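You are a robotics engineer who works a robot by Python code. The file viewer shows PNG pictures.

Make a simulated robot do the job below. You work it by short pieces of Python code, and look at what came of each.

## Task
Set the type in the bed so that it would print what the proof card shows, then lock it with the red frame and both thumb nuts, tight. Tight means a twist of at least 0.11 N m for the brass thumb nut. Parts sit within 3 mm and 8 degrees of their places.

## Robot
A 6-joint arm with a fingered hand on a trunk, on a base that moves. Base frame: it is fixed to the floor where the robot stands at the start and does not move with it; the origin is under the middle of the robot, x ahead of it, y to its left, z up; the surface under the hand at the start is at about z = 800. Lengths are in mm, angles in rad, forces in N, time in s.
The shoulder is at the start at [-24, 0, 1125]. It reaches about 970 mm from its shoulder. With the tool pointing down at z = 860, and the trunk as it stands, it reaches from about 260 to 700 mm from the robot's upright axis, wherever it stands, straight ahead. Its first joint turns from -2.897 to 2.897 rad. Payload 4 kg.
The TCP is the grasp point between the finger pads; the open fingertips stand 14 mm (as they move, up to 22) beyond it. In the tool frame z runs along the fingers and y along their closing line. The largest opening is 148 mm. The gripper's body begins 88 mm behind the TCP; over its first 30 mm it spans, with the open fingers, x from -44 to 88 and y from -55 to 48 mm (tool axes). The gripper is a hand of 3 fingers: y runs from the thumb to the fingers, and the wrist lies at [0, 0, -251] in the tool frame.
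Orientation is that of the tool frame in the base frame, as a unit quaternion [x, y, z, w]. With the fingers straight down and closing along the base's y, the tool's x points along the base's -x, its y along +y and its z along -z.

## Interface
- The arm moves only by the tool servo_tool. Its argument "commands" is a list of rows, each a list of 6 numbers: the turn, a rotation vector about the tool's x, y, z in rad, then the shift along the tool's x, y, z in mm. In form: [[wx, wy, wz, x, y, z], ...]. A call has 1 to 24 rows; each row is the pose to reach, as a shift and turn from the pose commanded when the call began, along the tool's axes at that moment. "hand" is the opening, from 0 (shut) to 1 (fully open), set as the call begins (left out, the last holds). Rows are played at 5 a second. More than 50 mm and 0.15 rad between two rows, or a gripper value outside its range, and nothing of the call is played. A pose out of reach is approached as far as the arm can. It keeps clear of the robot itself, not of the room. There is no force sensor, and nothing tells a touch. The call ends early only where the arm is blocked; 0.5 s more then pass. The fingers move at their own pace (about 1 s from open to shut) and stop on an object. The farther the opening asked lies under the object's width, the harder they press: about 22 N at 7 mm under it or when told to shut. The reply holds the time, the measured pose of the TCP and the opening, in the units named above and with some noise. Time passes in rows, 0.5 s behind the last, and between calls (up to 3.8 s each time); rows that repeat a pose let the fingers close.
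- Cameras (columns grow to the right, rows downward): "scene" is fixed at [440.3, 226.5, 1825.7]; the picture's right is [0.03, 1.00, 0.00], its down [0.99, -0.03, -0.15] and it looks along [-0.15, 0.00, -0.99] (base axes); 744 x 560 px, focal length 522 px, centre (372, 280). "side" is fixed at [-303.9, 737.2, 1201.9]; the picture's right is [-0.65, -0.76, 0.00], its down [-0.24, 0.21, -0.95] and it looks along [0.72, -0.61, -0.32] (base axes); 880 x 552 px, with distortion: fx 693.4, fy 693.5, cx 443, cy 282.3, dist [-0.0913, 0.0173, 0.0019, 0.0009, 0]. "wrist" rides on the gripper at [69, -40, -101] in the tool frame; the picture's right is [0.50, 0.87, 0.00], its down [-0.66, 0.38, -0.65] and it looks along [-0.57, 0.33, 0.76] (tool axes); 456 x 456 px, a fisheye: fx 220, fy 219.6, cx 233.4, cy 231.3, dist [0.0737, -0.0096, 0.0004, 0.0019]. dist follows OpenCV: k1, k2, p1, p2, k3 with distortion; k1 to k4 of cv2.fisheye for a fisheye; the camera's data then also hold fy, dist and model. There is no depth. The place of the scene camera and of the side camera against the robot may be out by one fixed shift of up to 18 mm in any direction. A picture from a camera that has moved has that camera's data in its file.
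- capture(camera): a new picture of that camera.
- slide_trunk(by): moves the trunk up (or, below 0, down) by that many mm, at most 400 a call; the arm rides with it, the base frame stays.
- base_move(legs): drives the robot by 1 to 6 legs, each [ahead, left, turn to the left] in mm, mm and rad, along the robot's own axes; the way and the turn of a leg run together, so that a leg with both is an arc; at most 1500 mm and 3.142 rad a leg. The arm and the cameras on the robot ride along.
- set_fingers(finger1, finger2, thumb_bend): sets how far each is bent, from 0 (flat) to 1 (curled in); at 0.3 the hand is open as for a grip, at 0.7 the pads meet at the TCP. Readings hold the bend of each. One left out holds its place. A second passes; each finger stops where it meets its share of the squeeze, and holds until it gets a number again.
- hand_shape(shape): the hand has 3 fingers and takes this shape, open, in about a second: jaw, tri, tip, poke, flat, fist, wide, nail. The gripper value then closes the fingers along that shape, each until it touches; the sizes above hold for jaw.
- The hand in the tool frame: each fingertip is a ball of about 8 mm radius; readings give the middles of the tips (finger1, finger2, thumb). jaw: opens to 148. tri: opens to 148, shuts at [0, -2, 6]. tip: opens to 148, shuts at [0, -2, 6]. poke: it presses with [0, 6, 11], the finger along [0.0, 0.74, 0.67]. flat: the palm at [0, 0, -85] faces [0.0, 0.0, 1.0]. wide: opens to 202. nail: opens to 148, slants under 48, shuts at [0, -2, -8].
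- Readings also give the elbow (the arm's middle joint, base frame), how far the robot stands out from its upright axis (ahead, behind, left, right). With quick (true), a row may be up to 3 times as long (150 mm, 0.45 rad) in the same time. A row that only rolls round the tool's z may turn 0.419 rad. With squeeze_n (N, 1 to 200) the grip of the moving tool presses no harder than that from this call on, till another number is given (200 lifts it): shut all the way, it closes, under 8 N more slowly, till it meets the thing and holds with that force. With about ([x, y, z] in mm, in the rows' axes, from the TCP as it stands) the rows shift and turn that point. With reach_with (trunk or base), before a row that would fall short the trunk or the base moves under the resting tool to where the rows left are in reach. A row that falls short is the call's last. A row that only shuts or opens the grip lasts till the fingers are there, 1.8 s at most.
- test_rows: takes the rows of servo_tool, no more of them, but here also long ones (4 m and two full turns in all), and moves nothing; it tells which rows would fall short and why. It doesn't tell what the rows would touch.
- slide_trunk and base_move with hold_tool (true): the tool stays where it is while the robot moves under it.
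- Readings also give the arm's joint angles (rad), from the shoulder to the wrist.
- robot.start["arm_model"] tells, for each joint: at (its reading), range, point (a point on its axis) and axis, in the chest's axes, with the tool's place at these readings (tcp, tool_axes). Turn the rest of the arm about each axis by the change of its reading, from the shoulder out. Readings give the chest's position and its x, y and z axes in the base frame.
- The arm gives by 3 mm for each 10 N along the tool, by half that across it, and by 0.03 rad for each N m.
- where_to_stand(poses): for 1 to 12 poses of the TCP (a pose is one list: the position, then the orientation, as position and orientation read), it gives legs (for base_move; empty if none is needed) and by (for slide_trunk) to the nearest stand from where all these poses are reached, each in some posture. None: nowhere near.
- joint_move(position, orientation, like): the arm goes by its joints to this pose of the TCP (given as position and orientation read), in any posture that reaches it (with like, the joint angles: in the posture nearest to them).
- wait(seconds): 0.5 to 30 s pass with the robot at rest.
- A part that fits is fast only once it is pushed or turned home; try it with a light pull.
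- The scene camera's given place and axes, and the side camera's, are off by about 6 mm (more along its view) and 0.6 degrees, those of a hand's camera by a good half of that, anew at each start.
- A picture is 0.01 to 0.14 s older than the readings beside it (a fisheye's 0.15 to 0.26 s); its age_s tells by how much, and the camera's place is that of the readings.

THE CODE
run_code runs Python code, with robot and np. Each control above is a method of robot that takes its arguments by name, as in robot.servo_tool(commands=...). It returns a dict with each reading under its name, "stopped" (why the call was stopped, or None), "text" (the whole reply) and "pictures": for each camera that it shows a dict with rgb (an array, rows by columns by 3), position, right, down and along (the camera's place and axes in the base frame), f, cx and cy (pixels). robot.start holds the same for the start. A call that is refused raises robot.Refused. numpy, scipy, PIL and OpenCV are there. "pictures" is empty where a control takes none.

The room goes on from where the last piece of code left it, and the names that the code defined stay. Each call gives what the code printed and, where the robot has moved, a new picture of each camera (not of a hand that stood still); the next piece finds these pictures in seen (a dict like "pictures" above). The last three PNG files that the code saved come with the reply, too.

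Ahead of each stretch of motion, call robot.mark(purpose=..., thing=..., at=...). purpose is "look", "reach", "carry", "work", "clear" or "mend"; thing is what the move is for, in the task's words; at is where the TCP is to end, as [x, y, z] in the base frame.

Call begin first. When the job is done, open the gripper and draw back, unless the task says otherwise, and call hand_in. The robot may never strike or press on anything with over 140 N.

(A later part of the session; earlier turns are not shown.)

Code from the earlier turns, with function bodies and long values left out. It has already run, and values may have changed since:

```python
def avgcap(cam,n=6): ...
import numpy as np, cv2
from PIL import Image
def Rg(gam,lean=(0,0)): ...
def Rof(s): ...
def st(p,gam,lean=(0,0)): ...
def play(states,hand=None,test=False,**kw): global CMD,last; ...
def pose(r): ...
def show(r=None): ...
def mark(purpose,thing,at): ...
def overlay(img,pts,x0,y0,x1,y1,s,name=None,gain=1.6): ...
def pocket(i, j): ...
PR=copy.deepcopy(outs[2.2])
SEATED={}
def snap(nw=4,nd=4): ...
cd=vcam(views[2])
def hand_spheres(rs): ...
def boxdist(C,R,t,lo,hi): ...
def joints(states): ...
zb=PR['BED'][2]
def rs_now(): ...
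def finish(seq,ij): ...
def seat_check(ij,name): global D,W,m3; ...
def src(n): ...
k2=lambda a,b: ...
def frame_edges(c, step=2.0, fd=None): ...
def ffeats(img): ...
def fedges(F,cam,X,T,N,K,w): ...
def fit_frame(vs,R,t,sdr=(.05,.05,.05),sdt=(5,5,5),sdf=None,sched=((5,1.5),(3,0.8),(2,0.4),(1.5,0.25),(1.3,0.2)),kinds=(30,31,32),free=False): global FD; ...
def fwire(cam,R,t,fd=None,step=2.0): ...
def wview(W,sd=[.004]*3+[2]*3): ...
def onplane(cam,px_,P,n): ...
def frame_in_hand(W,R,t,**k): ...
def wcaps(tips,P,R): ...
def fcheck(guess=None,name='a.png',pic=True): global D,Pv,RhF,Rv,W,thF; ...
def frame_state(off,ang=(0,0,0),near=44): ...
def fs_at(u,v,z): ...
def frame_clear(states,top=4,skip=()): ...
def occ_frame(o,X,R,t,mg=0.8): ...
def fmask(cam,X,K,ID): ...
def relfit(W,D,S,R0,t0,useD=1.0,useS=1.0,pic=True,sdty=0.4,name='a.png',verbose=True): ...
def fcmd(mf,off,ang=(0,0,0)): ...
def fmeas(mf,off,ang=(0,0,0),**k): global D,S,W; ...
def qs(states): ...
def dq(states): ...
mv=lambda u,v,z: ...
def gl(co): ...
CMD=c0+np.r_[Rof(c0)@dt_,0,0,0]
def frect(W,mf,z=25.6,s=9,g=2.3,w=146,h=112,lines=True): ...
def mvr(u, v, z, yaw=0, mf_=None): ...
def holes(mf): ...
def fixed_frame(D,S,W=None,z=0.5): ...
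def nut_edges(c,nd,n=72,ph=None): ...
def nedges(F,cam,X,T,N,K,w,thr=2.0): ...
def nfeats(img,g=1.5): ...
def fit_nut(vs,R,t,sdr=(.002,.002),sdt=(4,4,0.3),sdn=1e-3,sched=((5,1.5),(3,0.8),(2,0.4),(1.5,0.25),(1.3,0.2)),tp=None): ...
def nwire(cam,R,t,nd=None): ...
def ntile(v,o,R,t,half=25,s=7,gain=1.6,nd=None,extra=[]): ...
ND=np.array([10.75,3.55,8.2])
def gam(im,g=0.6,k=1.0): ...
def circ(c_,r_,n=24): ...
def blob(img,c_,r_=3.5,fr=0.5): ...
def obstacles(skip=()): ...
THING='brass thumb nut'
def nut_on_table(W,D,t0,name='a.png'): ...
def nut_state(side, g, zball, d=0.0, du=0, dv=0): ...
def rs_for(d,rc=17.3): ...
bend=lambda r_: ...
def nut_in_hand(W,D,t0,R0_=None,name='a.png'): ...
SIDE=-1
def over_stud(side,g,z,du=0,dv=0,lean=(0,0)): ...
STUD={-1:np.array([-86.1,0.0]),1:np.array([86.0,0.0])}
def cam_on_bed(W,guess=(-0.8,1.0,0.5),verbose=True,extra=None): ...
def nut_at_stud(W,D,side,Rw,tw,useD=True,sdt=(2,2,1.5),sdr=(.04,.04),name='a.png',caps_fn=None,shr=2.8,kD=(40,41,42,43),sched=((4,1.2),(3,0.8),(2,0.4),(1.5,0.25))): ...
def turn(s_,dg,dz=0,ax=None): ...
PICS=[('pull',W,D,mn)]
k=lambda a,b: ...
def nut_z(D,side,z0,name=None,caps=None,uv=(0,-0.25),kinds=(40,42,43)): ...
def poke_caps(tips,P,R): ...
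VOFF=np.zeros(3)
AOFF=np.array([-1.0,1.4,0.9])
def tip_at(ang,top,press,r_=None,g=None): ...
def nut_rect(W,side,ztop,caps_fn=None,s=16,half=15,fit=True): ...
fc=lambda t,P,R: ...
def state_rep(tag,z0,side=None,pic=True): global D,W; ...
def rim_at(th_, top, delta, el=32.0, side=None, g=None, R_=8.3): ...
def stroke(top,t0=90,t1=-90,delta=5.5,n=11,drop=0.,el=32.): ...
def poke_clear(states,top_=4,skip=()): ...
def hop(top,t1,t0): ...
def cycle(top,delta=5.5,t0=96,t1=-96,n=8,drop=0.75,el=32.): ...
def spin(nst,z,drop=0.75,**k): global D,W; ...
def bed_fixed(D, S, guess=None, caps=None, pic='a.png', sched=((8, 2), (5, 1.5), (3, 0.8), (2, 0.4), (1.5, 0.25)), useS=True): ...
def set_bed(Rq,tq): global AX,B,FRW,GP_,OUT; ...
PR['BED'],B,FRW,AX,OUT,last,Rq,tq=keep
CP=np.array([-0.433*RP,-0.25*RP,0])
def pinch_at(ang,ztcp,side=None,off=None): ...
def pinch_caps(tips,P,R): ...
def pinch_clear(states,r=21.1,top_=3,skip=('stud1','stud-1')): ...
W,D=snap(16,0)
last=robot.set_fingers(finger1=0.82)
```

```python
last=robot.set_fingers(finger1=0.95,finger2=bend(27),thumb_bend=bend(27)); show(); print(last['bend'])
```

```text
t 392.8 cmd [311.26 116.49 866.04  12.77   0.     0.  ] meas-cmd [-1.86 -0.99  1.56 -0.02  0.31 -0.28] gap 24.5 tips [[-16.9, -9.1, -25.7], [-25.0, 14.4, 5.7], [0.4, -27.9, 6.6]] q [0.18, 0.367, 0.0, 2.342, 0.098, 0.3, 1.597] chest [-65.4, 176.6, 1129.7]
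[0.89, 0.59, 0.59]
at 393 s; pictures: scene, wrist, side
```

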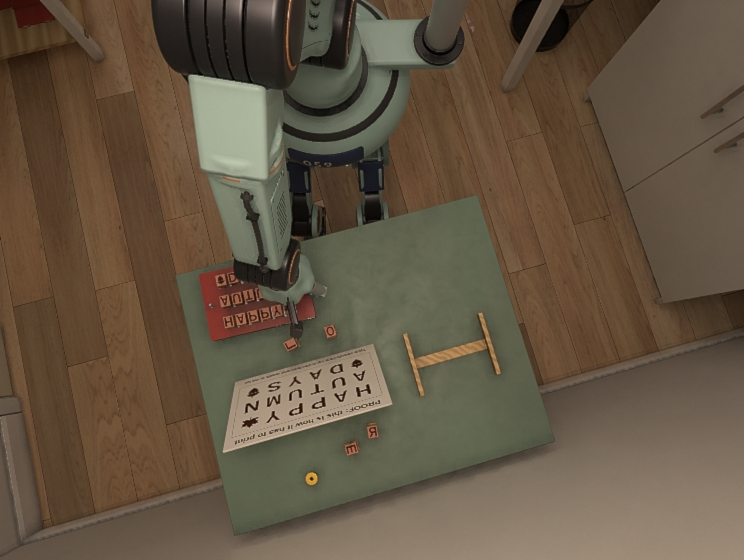

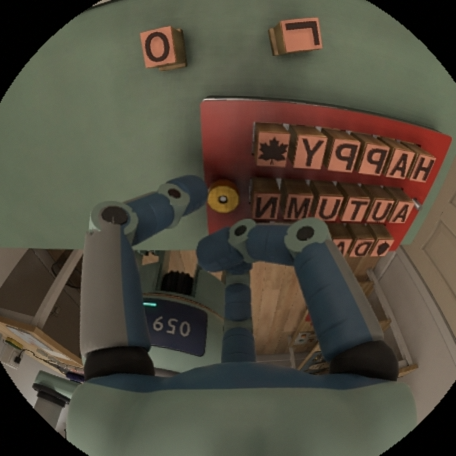

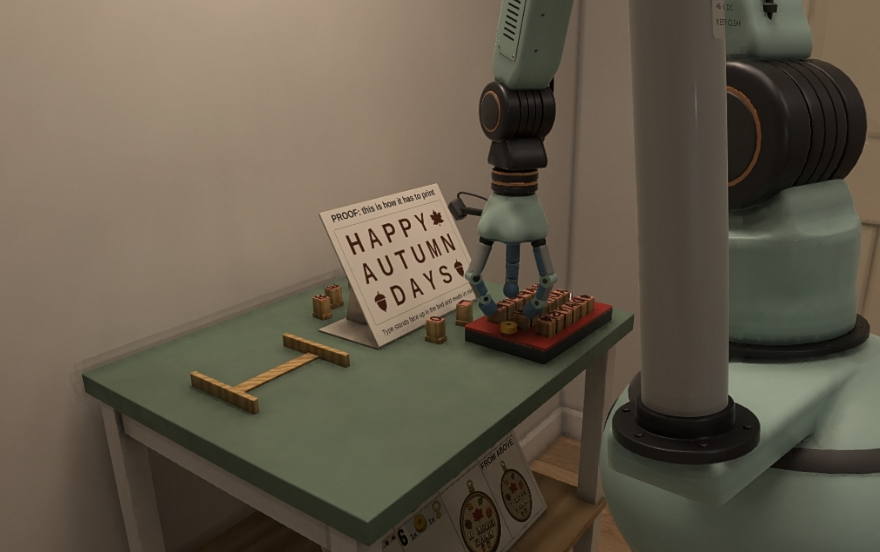

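```python
def pinch_caps(tips,P,R):
    f_=lambda q:P+R@np.array(q,float); caps=[]; cur=None
    for i,t in enumerate(tips):
        t=np.array(t,float); e=np.array([[0.866,0.5,0],[-0.866,0.5,0],[0,-1,0]][i])
        if t[2]<-8: cur=(t,e); continue
        r=t@e; sl=np.radians(np.interp(r,[8,18.7,26,37,82],[58,50,42,28,-8])); k=49+(r-18.7)*0.53
        q1=t+e*20.5*np.sin(sl)-[0,0,20.5*np.cos(sl)]; q2=e*k+[0,0,-39]
        caps+=[(f_(t),f_(q1),9.5),(f_(q1),f_(q2),11.),(f_(q2),f_(e*39+[0,0,-86]),13.5)]
    if cur is not None:
        t,e=cur; r=t@e; q1=t+e*20+[0,0,5]; q2=e*(r+47)+[0,0,-40]; caps+=[(f_(t),f_(q1),10.),(f_(q1),f_(q2),12.),(f_(q2),f_(e*39+[0,0,-86]),14.)]
    return caps+[(P+R@np.array([0,0,-135.]),P+R@np.array([0,0,-400.]),60.)]
def pinch_clear(states,r=21.1,top_=3,skip=('stud1','stud-1')):
    caps=pinch_caps([[-17,-9,-26],[-0.866*r,0.5*r,6],[0,-r,6]],np.zeros(3),np.eye(3))[:9]
    Sx=np.array([np.r_[a+(b-a)*t_,(8.3+1.7*t_) if i in(0,3) else r_] for i,(a,b,r_) in enumerate(caps) for t_ in np.linspace(0,1,7)]); Sx=np.vstack([Sx,hand_spheres((20,20,20))[-7:]]); O=obstacles(skip); best={}
    for i,s_ in enumerate(states):
        C=Sx[:,:3]@Rof(s_).T+s_[:3]+AOFF
        for n_,(R,t,lo,hi) in O.items():
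            d_=(boxdist(C,R,t,lo,hi)-Sx[:,3]); j=d_.argmin()
            if n_ not in best or d_[j]<best[n_][0]: best[n_]=(round(float(d_[j]),1),i,int(j))
    return sorted(best.items(),key=lambda x:x[1][0])[:top_]
def look_nut(z,tag='',side=None,sidecam=False):
    global W,D
    side=SIDE if side is None else side
    W,D=snap(16,20 if sidecam else 0); ph,im,inf=nut_rect(W,side,z+ND[2],caps_fn=pinch_caps); it=inf['R'].T@(inf['tn']-inf['P'])
    tips=np.array(last['fingertips'])@inf['R'].T+inf['P']; rel=(tips-inf['tn']-[0,0,ND[2]])
    print('nut in tool',it,'err',(it-CP)[:2],'| tips r',np.hypot(rel[:,0],rel[:,1]).round(1),'az',(np.degrees(np.arctan2(rel[:,1],rel[:,0]))-OUT[side]).round(0),'z',rel[:,2].round(1))
    PICS.append((tag,W,D,last,z,ph,inf,CMD.copy())); Image.fromarray(np.hstack([overlay(W['rgb'],[],153,140,313,300,3,gain=2.2),im])).save('a.png'); return ph,it,inf
ph,it,inf=look_nut(8.84,'hover')
```

```text
cam on bed (88, 0.44) (900, 0.15) sd [0.16 0.23 0.17] vis-cmd [-1.02  0.6   1.54  0.1   0.19  0.14]
vertex phase 26.5 deg (n 176, score 0.22 vs worst 0.72) off [ 0.13  0.53 -0.01]
nut in tool [-8.69 -6.11 37.85] err [ 0.44 -0.83] | tips r [ 8.5 26.2 23.6] az [  42. -247.  -52.] z [54.4 23.  22.1]
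at 393 s; pictures: a.png
```

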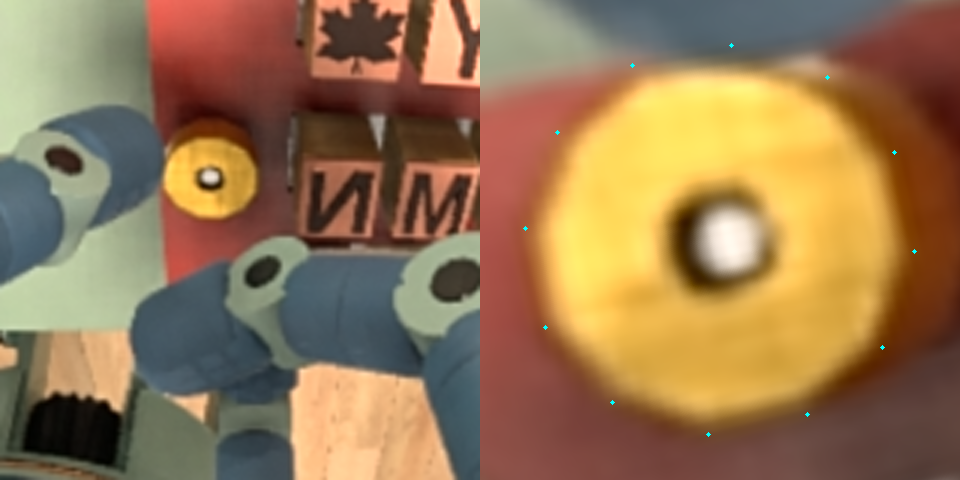

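```python
rows=[pinch_at(31,z_) for z_ in(41,35,30.5,28,27)]; print(pinch_clear(rows,28))
play(rows); show(); ph,it,inf=look_nut(8.84,'down')
```

```text
[('(2, 5)', (2.2, 4, 3)), ('bed', (8.3, 4, 0)), ('(1, 5)', (8.3, 2, 0))]
t 394.3 cmd [311.26 116.49 847.04  12.77   0.     0.  ] meas-cmd [-0.76  0.21  0.46 -0.02  0.31 -0.28] gap 27.3 tips [[-17.2, -9.8, -36.6], [-25.0, 14.4, 5.7], [-0.6, -22.6, 1.2]] q [0.175, 0.422, 0.0, 2.339, 0.117, 0.246, 1.583] chest [-65.5, 176.6, 1129.7]
cam on bed (62, 0.63) (805, 0.17) sd [0.16 0.19 0.17] vis-cmd [-0.18  1.94  1.17  0.14  0.17  0.  ]
vertex phase 25.5 deg (n 158, score 0.32 vs worst 0.80) off [ 0.15  0.57 -0.01]
nut in tool [-9.16 -4.63 18.45] err [-0.03  0.64] | tips r [ 9.4 24.8 19.9] az [  29. -249.  -54.] z [45.9  3.5  8.1]
at 394 s; pictures: scene, wrist, side, a.png
```

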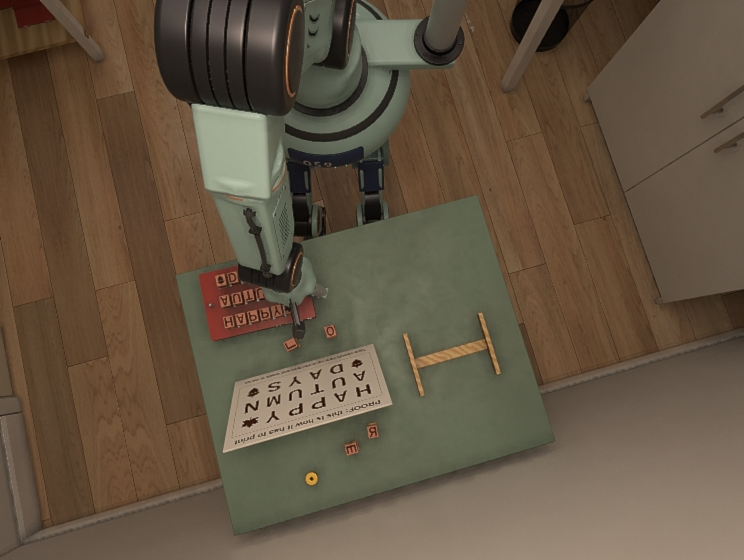

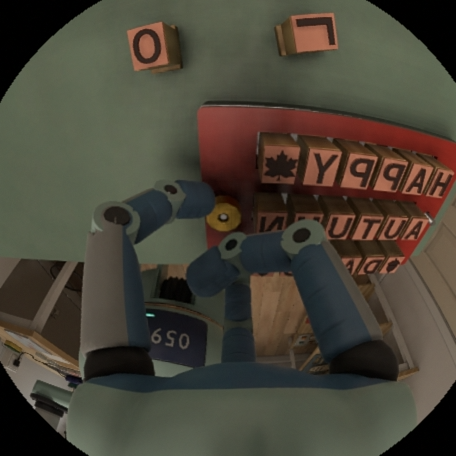

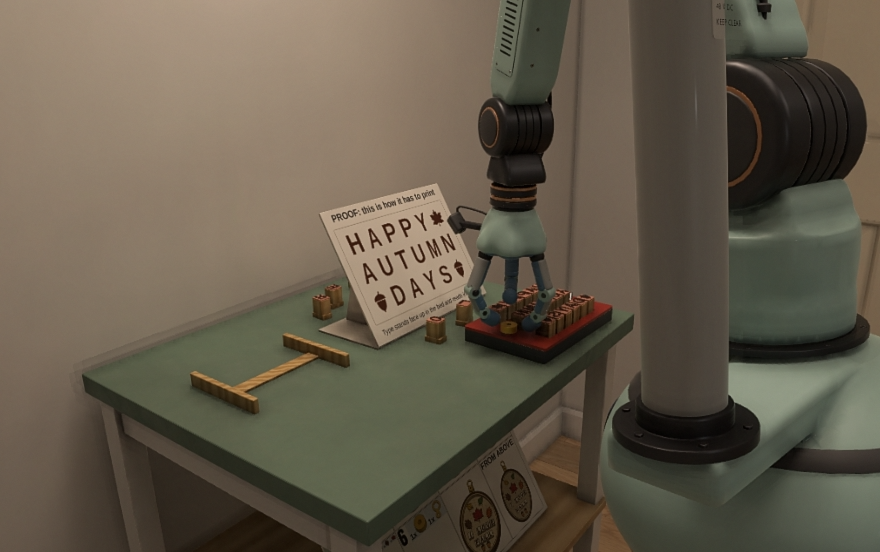

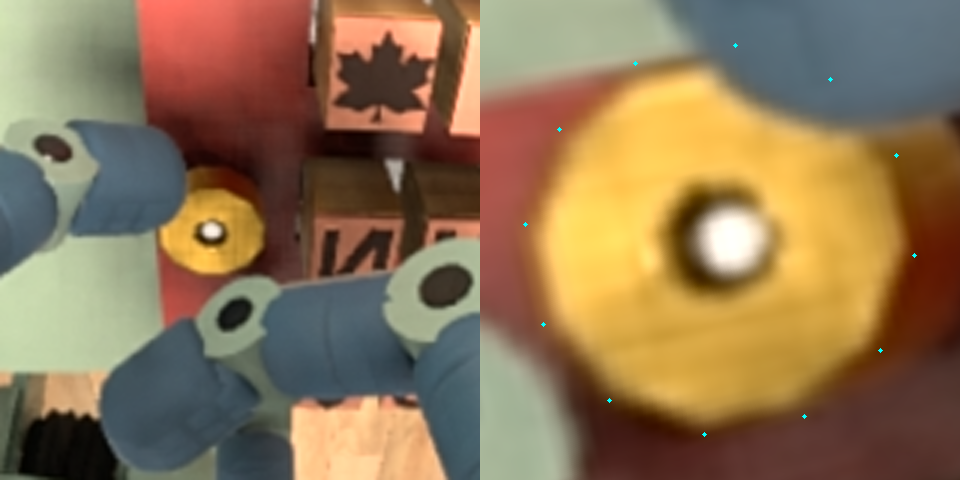

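```python
print(last['bend'])
last=robot.set_fingers(finger2=bend(24)); show(); print(last['bend']); ph,it,inf=look_nut(8.84,'freeze')
```

```text
[0.95, 0.59, 0.6]
t 395.5 cmd [311.26 116.49 847.04  12.77   0.     0.  ] meas-cmd [-0.76  0.21  0.46 -0.02  0.31 -0.28] gap 23.4 tips [[-17.2, -9.8, -36.6], [-22.4, 12.2, 5.7], [0.0, -19.5, -3.2]] q [0.175, 0.422, 0.0, 2.339, 0.117, 0.248, 1.583] chest [-65.4, 176.6, 1129.7]
[0.95, 0.61, 0.6]
cam on bed (65, 0.66) (826, 0.18) sd [0.16 0.19 0.16] vis-cmd [-0.91  1.9   1.22  0.12  0.09  0.03]
vertex phase 25.0 deg (n 119, score 0.23 vs worst 0.90) off [ 0.14  0.68 -0.  ]
nut in tool [-8.39 -4.97 18.5 ] err [0.75 0.3 ] | tips r [10.  22.2 16.8] az [  33. -248.  -59.] z [45.9  3.6 12.5]
at 396 s; pictures: scene, wrist, side, a.png
```

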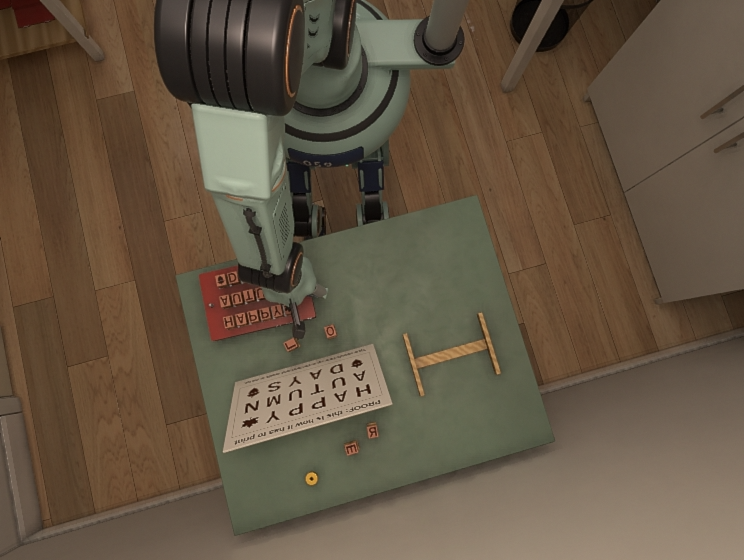

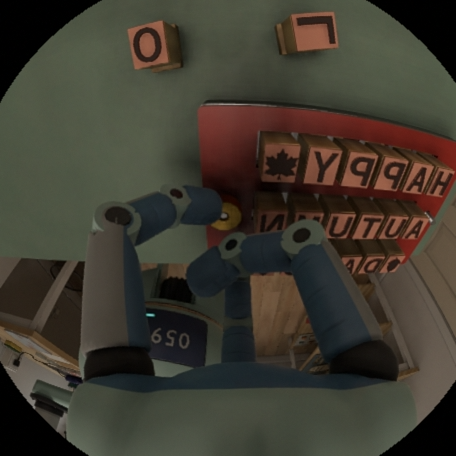

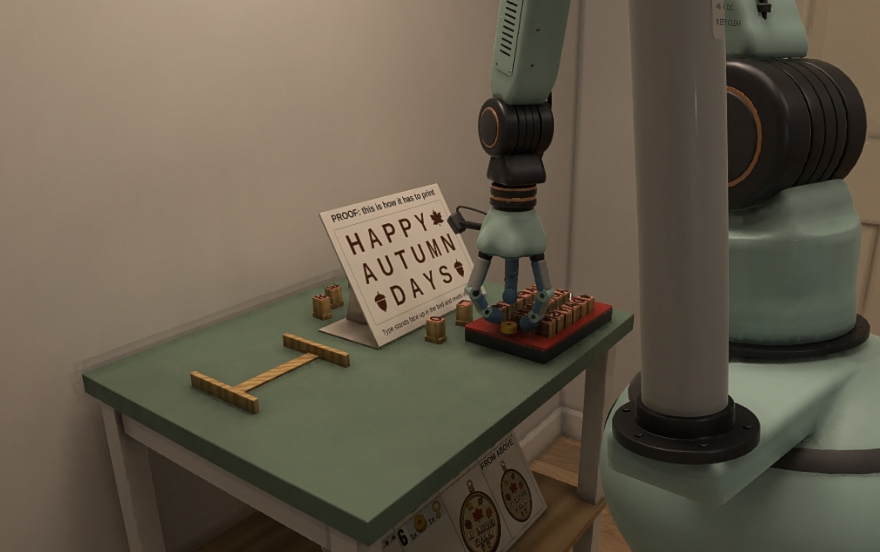

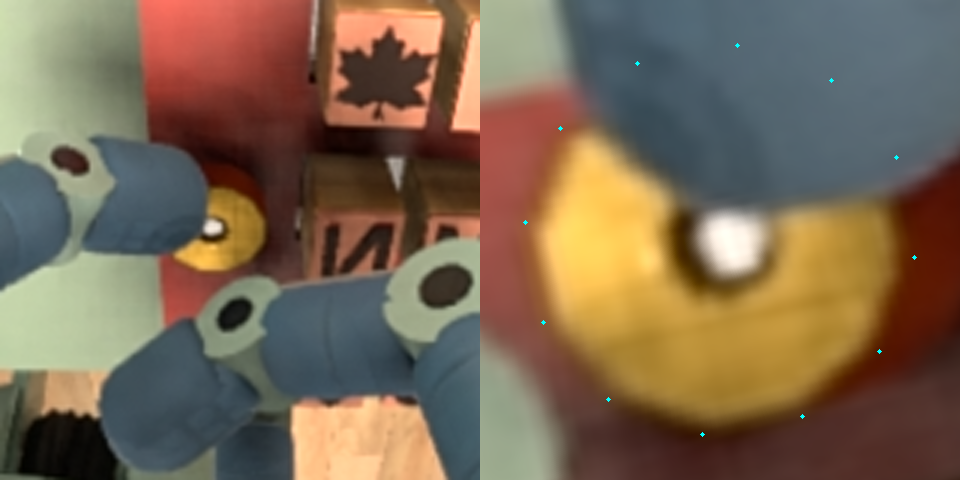

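```python
cam=inf['cam']; Pv,Rv=inf['P'],inf['R']
def on_tool_x(px,x0):
    p0=cam.onz(np.array([px],float),800.)[0]; a=Rv.T@(cam.t-Pv); b=Rv.T@(p0-Pv); return a+(b-a)*(x0-a[0])/(b[0]-a[0])
for x0 in(8,10): print(x0,on_tool_x((153+70/3,140+160/3),x0),on_tool_x((116,215),x0))
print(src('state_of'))
TH=np.array([0,-17.7,-4.2]); FG=np.array([-20.8,12,6.])
def tp_at(ang,top,beta=11.,sh=0.,dz=0.,side=None,off=None):
    # tilted pinch: thumb ball on the rim, finger 2 opposite; sh>0 presses the thumb harder
    side=SIDE if side is None else side; g=(OUT[side]-120+ang) if side<0 else (OUT[side]+240+ang); R1=Rg(g)
    ch=R1@(TH-FG); e=np.r_[ch[:2],0]/np.hypot(*ch[:2]); w=np.cross([0,0,1.],e)*beta; R2_=Rg(g,w[:2])
    ch=R2_@(TH-FG); e=np.r_[ch[:2],0]/np.hypot(*ch[:2]); ax=PR['BED'][:3]+B@np.r_[STUD[side],0]
    return st(ax+e*(18.8-sh)+[0,0,top+2.5+dz]-R2_@TH-(AOFF if off is None else off),g,w[:2])
s_=tp_at(31,18.04); print(s_,CMD,(Rof(s_)@FG+s_[:3]+AOFF-AX)@B,(Rof(s_)@TH+s_[:3]+AOFF-AX)@B)
```

```text
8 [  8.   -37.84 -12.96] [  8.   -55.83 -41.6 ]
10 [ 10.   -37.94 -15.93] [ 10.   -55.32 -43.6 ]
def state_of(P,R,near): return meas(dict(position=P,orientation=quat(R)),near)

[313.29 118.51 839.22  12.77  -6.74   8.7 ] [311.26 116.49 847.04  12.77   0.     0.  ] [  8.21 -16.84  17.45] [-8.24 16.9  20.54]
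at 396 s; pictures: none, as the robot has not moved
```

```python
_pc=pinch_caps
def pinch_caps(tips,P,R):
    caps=_pc(tips,P,R); t=np.array(tips[2],float); f_=lambda q:P+R@np.array(q,float)
    if t[2]<2 and tips[0][2]<-8:
        q1=t+[0,-20.2,-10.3]; q2=np.array([0,t[1]-37.8,-42.5]); caps[3:6]=[(f_(t),f_(q1),9.5),(f_(q1),f_(q2),11.),(f_(q2),f_([0,-39,-86]),13.5)]
    return caps
def pinch_clear(states,r=24.,top_=3,skip=('stud1','stud-1')):
    caps=pinch_caps([[-17,-9.8,-36.6],[-0.866*r,0.5*r,6],TH],np.zeros(3),np.eye(3))[:9]
    Sx=np.array([np.r_[a+(b-a)*t_,(8.3+1.7*t_) if i in(0,3) else r_] for i,(a,b,r_) in enumerate(caps) for t_ in np.linspace(0,1,7)]); Sx=np.vstack([Sx,hand_spheres((20,20,20))[-7:]]); O=obstacles(skip); best={}
    for i,s_ in enumerate(states):
        C=Sx[:,:3]@Rof(s_).T+s_[:3]+AOFF
        for n_,(R,t,lo,hi) in O.items():
            d_=(boxdist(C,R,t,lo,hi)-Sx[:,3]); j=d_.argmin()
            if n_ not in best or d_[j]<best[n_][0]: best[n_]=(round(float(d_[j]),1),i,int(j))
    return sorted(best.items(),key=lambda x:x[1][0])[:top_]
for a_ in(38,34,31,0,-20,-26,-31,-35): print(a_,pinch_clear([tp_at(a_,18.04)],24,4),pinch_clear([tp_at(a_,18.04,sh=-1.5)],28,1))
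print(joints([tp_at(a_,18.04) for a_ in np.linspace(35,-35,12)]))
print(list(obstacles().keys()))
```

```text
38 [('(2, 5)', (2.2, 0, 7)), ('(1, 5)', (3.5, 0, 0)), ('bed', (4.7, 0, 0)), ('(0, 5)', (17.7, 0, 52))] [('(2, 5)', (2.6, 0, 4))]
34 [('(2, 5)', (3.6, 0, 7)), ('bed', (4.7, 0, 0)), ('(1, 5)', (4.8, 0, 0)), ('(0, 5)', (17.7, 0, 52))] [('(2, 5)', (4.0, 0, 4))]
31 [('bed', (4.7, 0, 0)), ('(2, 5)', (4.7, 0, 4)), ('(1, 5)', (5.8, 0, 0)), ('(0, 5)', (17.7, 0, 52))] [('(2, 5)', (5.2, 0, 4))]
0 [('bed', (4.7, 0, 0)), ('(1, 5)', (12.2, 0, 21)), ('(0, 5)', (13.5, 0, 22)), ('(2, 5)', (16.2, 0, 0))] [('bed', (5.4, 0, 0))]
-20 [('(0, 5)', (4.5, 0, 28)), ('bed', (4.7, 0, 0)), ('(1, 5)', (5.8, 0, 21)), ('(1, 4)', (18.2, 0, 56))] [('(0, 5)', (3.9, 0, 28))]
-26 [('(0, 5)', (0.6, 0, 28)), ('(1, 5)', (3.8, 0, 21)), ('bed', (4.7, 0, 0)), ('(1, 4)', (18.2, 0, 56))] [('(0, 5)', (-0.2, 0, 28))]
-31 [('(0, 5)', (-2.7, 0, 28)), ('(1, 5)', (2.2, 0, 21)), ('bed', (4.7, 0, 0)), ('(1, 4)', (18.4, 0, 56))] [('(0, 5)', (-3.5, 0, 28))]
-35 [('(0, 5)', (-5.1, 0, 28)), ('(1, 5)', (0.9, 0, 21)), ('bed', (4.7, 0, 0)), ('(0, 4)', (17.0, 0, 29))] [('(0, 5)', (-6.1, 0, 28))]
j4 2.19..2.22 j5 -0.30..0.17 j6 0.44..0.50 j7 2.02..2.64 err 0.0
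['card', 'stand', 'wall', 'table', 'bed', 'stud1', 'stud-1', 'nut2', 'L', 'O', 'R', 'E', '(0, 0)', '(1, 0)', '(2, 0)', '(0, 1)', '(2, 1)', '(2, 2)', '(2, 3)', '(2, 4)', '(2, 5)', '(1, 1)', '(1, 2)', '(1, 3)', '(1, 4)', '(1, 5)', '(0, 2)', '(0, 3)', '(0, 4)', '(0, 5)', 'rest-365', 'rest-211']
at 396 s; pictures: none, as the robot has not moved
```

```python
TOP=18.04; s_=tp_at(34,TOP); m_=tp_at(34,TOP,dz=5)
rows=[CMD+(m_-CMD)*0.5,m_,tp_at(34,TOP,dz=2),s_]; print(pinch_clear(rows,25.5))
mark('reach',THING,s_); play(rows); show(); ph,it,inf=look_nut(8.84,'tilted')
```

```text
[('(2, 5)', (3.4, 3, 4)), ('bed', (5.0, 3, 0)), ('(1, 5)', (5.5, 3, 0))]
t 396.6 cmd [313.58 119.   839.22  15.77  -7.18   8.33] meas-cmd [-0.98 -1.3   0.78 -0.19  0.14 -0.04] gap 23.1 tips [[-17.2, -9.8, -36.6], [-22.4, 12.2, 5.7], [0.0, -19.5, -3.2]] q [0.072, 0.496, 0.0, 2.222, -0.286, 0.445, 2.016] chest [-65.4, 176.7, 1129.7]
cam on bed (125, 0.19) (727, 0.24) sd [0.16 0.17 0.14] vis-cmd [-0.14  0.87  2.16 -0.19 -0.11  0.21]
vertex phase 27.0 deg (n 134, score 0.57 vs worst 1.10) off [ 0.11  1.49 -0.01]
nut in tool [-8.73 -5.45 11.95] err [ 0.4  -0.17] | tips r [12.5 20.7 19.2] az [ -12. -244.  -59.] z [38.7  1.3  2.4]
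at 397 s; pictures: scene, wrist, side, a.png
```

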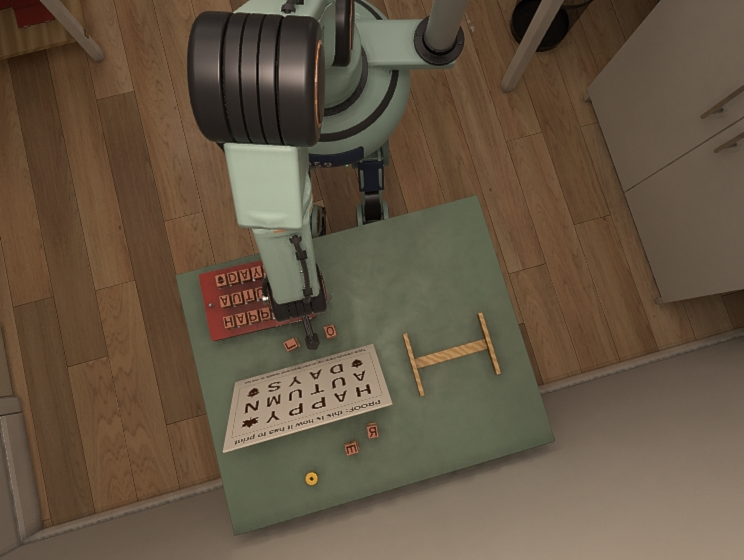

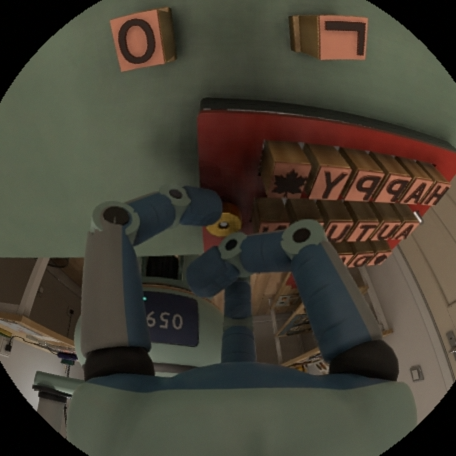

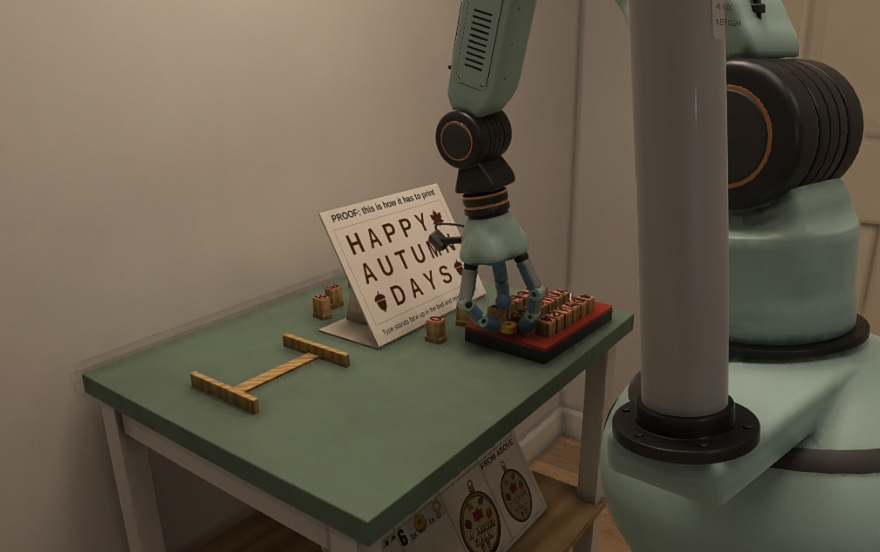

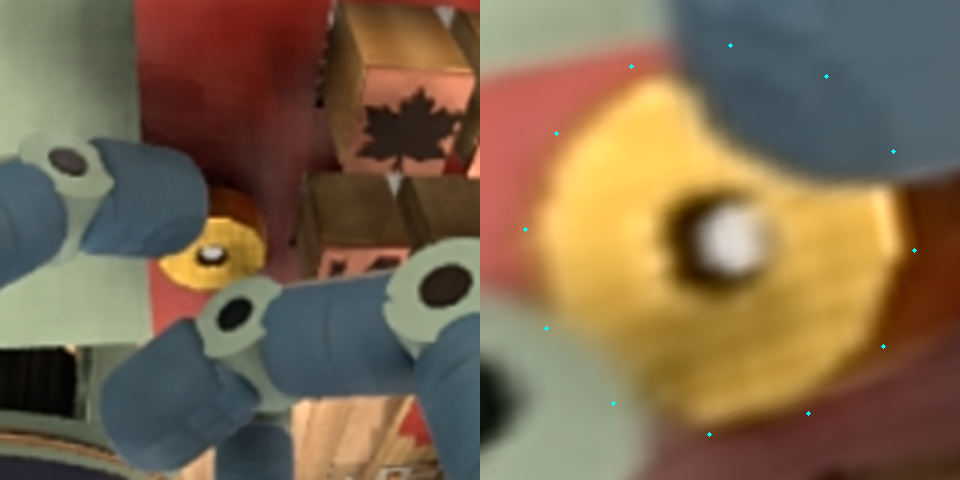

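```python
mark('work',THING,tp_at(14,TOP,sh=1.8,dz=-2))
last=robot.set_fingers(finger2=bend(18)); show()
rows=[tp_at(34,TOP,sh=1.8,dz=-2)]+[tp_at(a_,TOP,sh=1.8,dz=-2) for a_ in(29,24,19,14)]
play(rows); show(); ph,it,inf=look_nut(8.84,'tw1')
```

```text
t 397.9 cmd [313.58 119.   839.22  15.77  -7.18   8.33] meas-cmd [-1.18 -3.6   0.98 -0.08  0.13 -0.04] gap 21.8 tips [[-17.2, -9.8, -36.6], [-16.7, 9.7, 7.5], [0.0, -18.7, -4.3]] q [0.073, 0.496, 0.0, 2.224, -0.288, 0.445, 2.016] chest [-65.6, 176.5, 1129.7]
t 399.4 cmd [309.54 115.44 837.22  -4.23  -3.9   10.29] meas-cmd [ 0.26 -1.04 -0.22  0.12  0.43 -0.46] gap 22.3 tips [[-17.2, -9.8, -36.6], [-16.7, 9.7, 7.5], [0.0, -18.7, -4.3]] q [0.117, 0.506, 0.0, 2.206, -0.15, 0.464, 2.185] chest [-65.4, 176.6, 1129.7]
cam on bed (75, 0.08) (868, 0.14) sd [0.11 0.15 0.13] vis-cmd [ 1.26  2.33  2.55  0.35  0.42 -0.22]
vertex phase 8.5 deg (n 76, score 0.42 vs worst 1.21) off [-0.6   0.33 -0.  ]
nut in tool [-9.81 -4.43 10.62] err [-0.68  0.85] | tips r [12.5 14.9 19.8] az [ -36. -251.  -80.] z [37.2 -3.3  2.3]
at 399 s; pictures: scene, wrist, side, a.png
```

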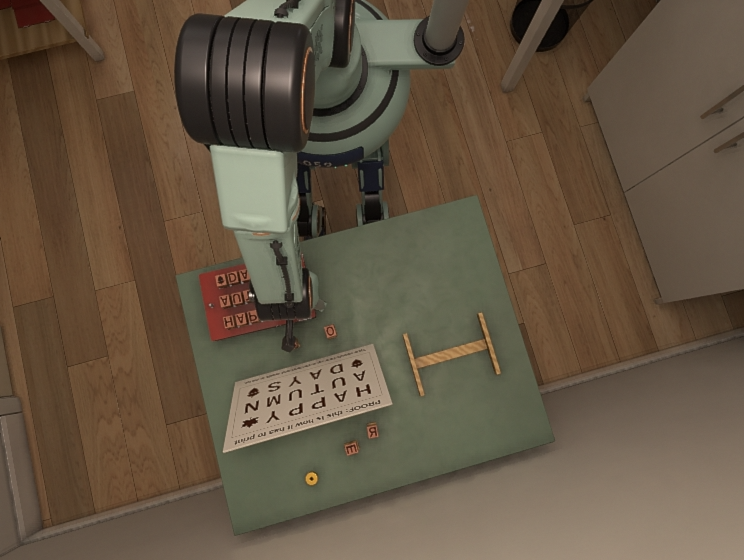

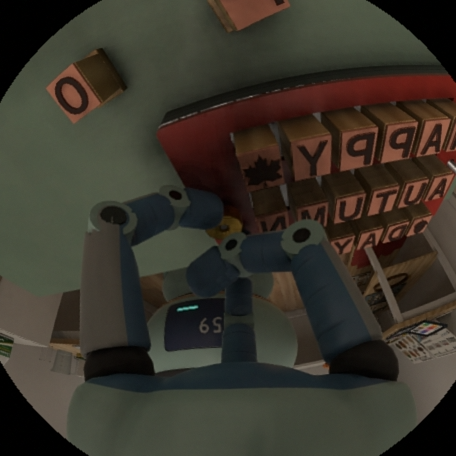

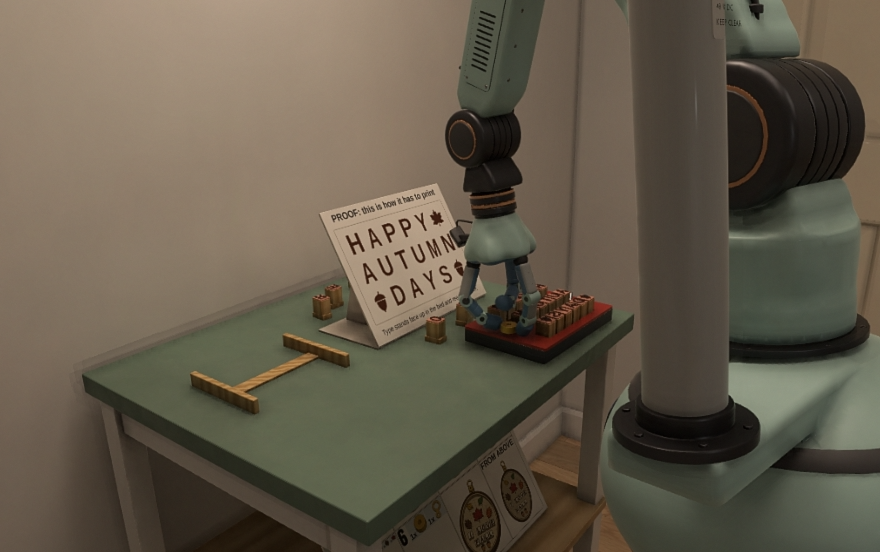

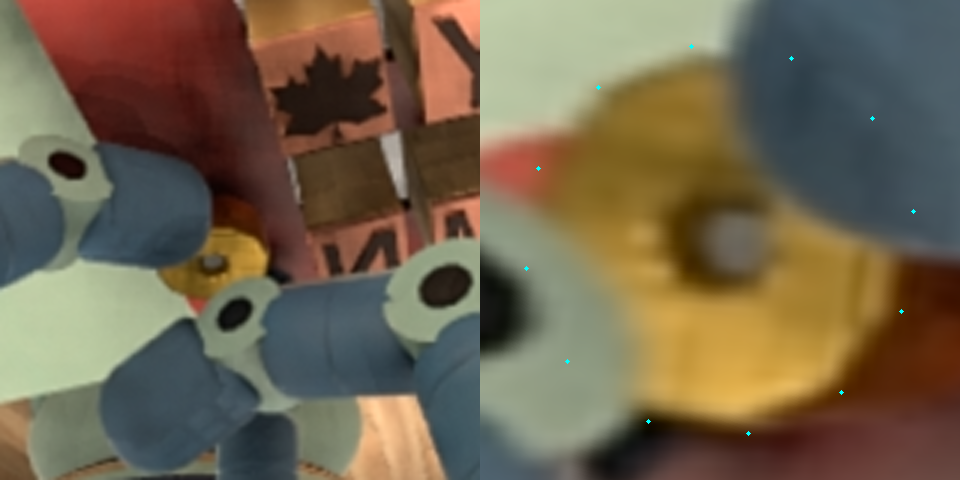

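```python
rows=[tp_at(a_,TOP,sh=1.8,dz=-2) for a_ in(8,1,-6,-13,-19)]
mark('work',THING,rows[-1]); play(rows); show(); ph,it,inf=look_nut(8.75,'tw2',sidecam=True)
Rq_,tq_=bed_fixed(D,None,FRW,caps=pinch_caps(last['fingertips'],*pose(last)),pic=None,useS=False,sched=((4,1.5),(3,1.0),(3,0.8),(2,0.4),(1.5,0.25)))
```

```text
t 400.8 cmd [303.87 113.89 837.22 -37.23   2.33  10.75] meas-cmd [-0.37 -0.99 -1.02 -0.25 -0.13 -0.22] gap 21.5 tips [[-17.2, -9.8, -36.6], [-17.0, 10.8, 6.2], [0.1, -19.1, -5.6]] q [0.185, 0.511, 0.0, 2.203, 0.063, 0.485, 2.503] chest [-65.1, 176.6, 1129.7]
cam on bed (8, 0.03) (444, 0.58) sd [0.24 0.29 0.15] vis-cmd [-0.05  1.02  0.07  0.86 -0.27 -0.28]
vertex phase 6.5 deg (n 96, score 0.94 vs worst 1.46) off [ 1.16  0.44 -0.01]
nut in tool [-8.07 -5.02  7.84] err [1.07 0.26] | tips r [12.4 17.6 18.5] az [ -57.   73. -109.] z [34.7 -4.2  1. ]
frame moved [ 8.19  3.23 -0.02] turned -2.29 sd [0.31 0.13] [{300: (19, -0.14, 0.19), 301: (22, -0.04, 0.07), 310: (98, -0.01, 0.06), 311: (30, -0.03, 0.04)}]
at 401 s; pictures: scene, wrist, side, a.png
```

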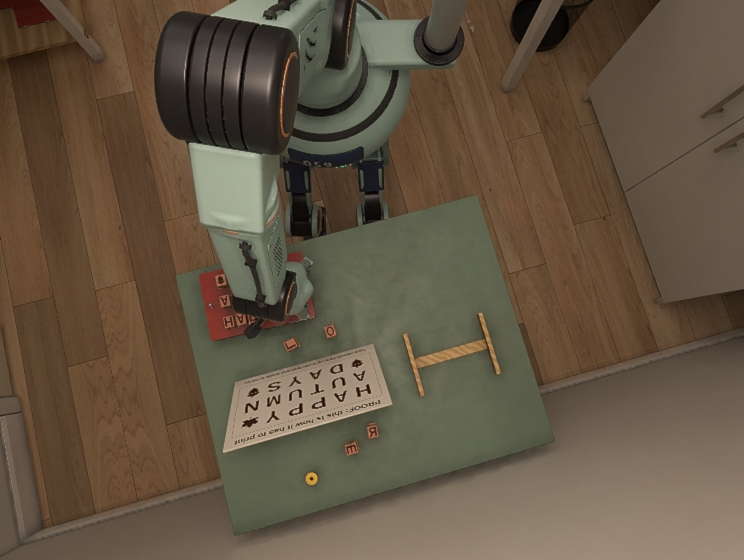

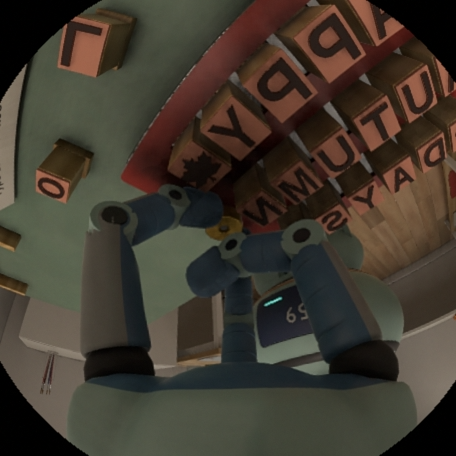

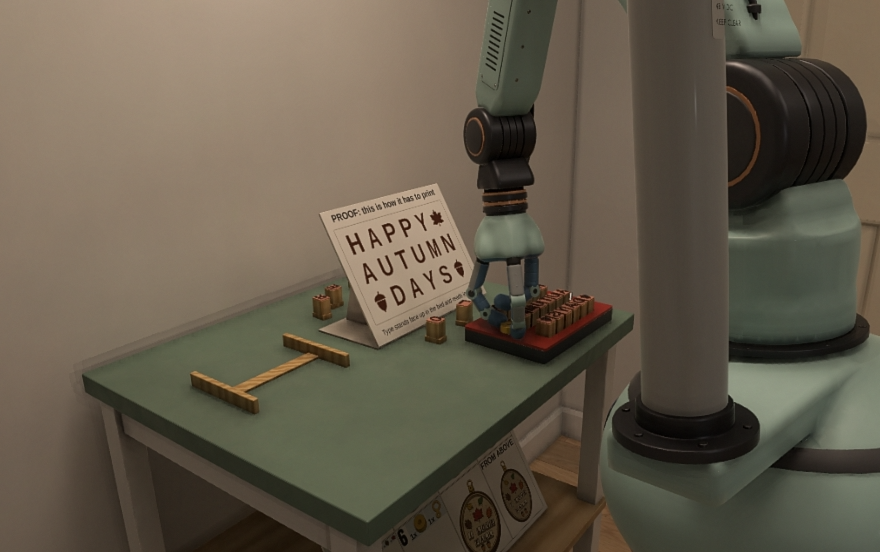

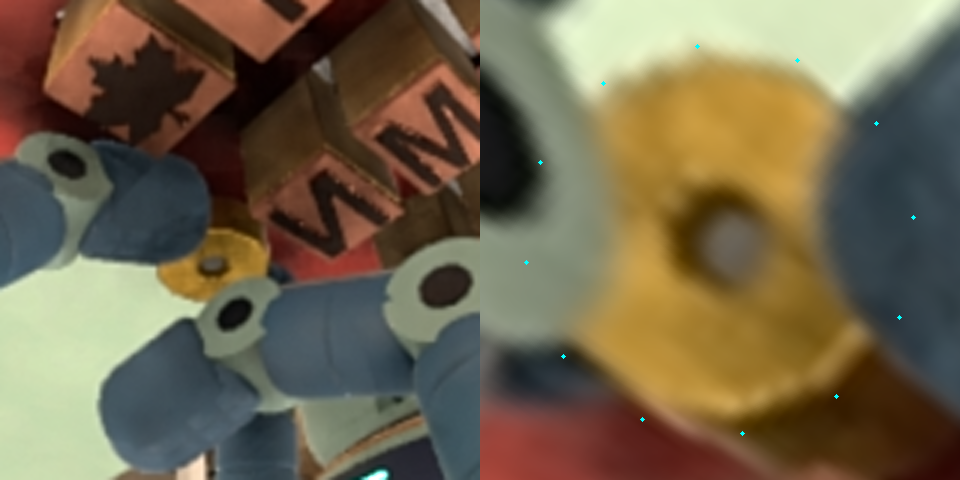

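```python
def nut_z(D,side,z0,name=None,caps=None,uv=(0,-0.25),kinds=(40,42,43)):
    P_,R_=pose(last); c_=PR['BED'][:3]+B@np.r_[STUD[side]+uv,z0]; oth=[(B,pocket(*k_)-[0,0,7.4]) for k_ in SEATED]
    cf=poke_caps if last['shape']=='poke' else pinch_caps
    v=dict(rgb=D['rgb'],cam=cd,caps=cf(last['fingertips'],P_+VOFF,R_),others=oth,ws=0.7,kinds=kinds)
    Rn,tn,_,out,sd=fit_nut([v],np.eye(3),c_,sdr=(1e-3,1e-3),sdt=(0.05,0.05,3),sched=((3.5,1.2),(2.5,0.8),(2,0.4),(1.5,0.25)))
    z=tn[2]-zb; print('nut bottom z %.2f top %.2f sd %.2f'%(z,z+ND[2],sd['x'][4]),out[0]['rep'])
    c=cd.proj(c_*[1,1,0]+[0,0,zb+16]).astype(int); im=overlay(D['rgb'],[(out[0]['e'],(0,255,255))],c[0]-20,c[1]-22,c[0]+20,c[1]+18,15,gain=2.2)
    return z,im
for i in range(len(PICS)-6,len(PICS)): print(PICS[i][0],PICS[i][2] is not None)
last=robot.set_fingers(finger2=bend(29)); show()
rows=[tp_at(-18,TOP,sh=-1.5,dz=1)]+[tp_at(a_,TOP,sh=-1.5,dz=1.5) for a_ in np.linspace(-18,34,8)[1:]]; print(pinch_clear(rows,29))
mark('reach',THING,rows[-1]); play(rows); show(); ph,it,inf=look_nut(8.7,'back1',sidecam=True); D=avgcap('side',60); z,im=nut_z(D,SIDE,8.7); Image.fromarray(im).save('b.png')
```

```text
hover False
down False
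freeze False
tilted False
tw1 False
tw2 True
t 401.8 cmd [303.87 113.89 837.22 -37.23   2.33  10.75] meas-cmd [-0.67  0.21  0.98 -0.15 -0.13 -0.21] gap 21.3 tips [[-17.2, -9.8, -36.6], [-24.7, 14.9, 5.2], [-0.4, -18.4, -5.2]] q [0.185, 0.511, 0.0, 2.201, 0.061, 0.487, 2.503] chest [-65.0, 176.6, 1129.7]
[('(2, 5)', (4.1, 7, 3)), ('(0, 5)', (5.3, 0, 24)), ('bed', (6.6, 0, 0))]
t 403.7 cmd [314.72 119.98 840.72  15.77  -7.18   8.33] meas-cmd [ 0.38 -1.78  0.28 -0.08  0.02 -0.03] gap 21.8 tips [[-17.2, -9.8, -36.6], [-25.3, 15.4, 6.2], [0.1, -18.0, -3.5]] q [0.066, 0.494, 0.0, 2.218, -0.288, 0.452, 2.021] chest [-65.4, 176.8, 1129.7]
cam on bed (16, 0.95) (217, 0.5) sd [0.42 0.5  0.42] vis-cmd [-0.69  1.52  1.16 -0.15 -0.07  0.12]
vertex phase 7.0 deg (n 130, score 0.72 vs worst 1.15) off [ 0.16  1.02 -0.01]
nut in tool [-9.22 -3.61 12.95] err [-0.08  1.67] | tips r [14.2 23.1 20. ] az [ -16. -247.  -59.] z [39.3  2.2  3.6]
nut bottom z 8.69 top 17.89 sd 0.11 {40: (32, 0.16, 0.16), 42: (30, 0.14, 0.14), 43: (36, -0.15, 0.15)}
at 404 s; pictures: scene, wrist, side, a.png, b.png
```

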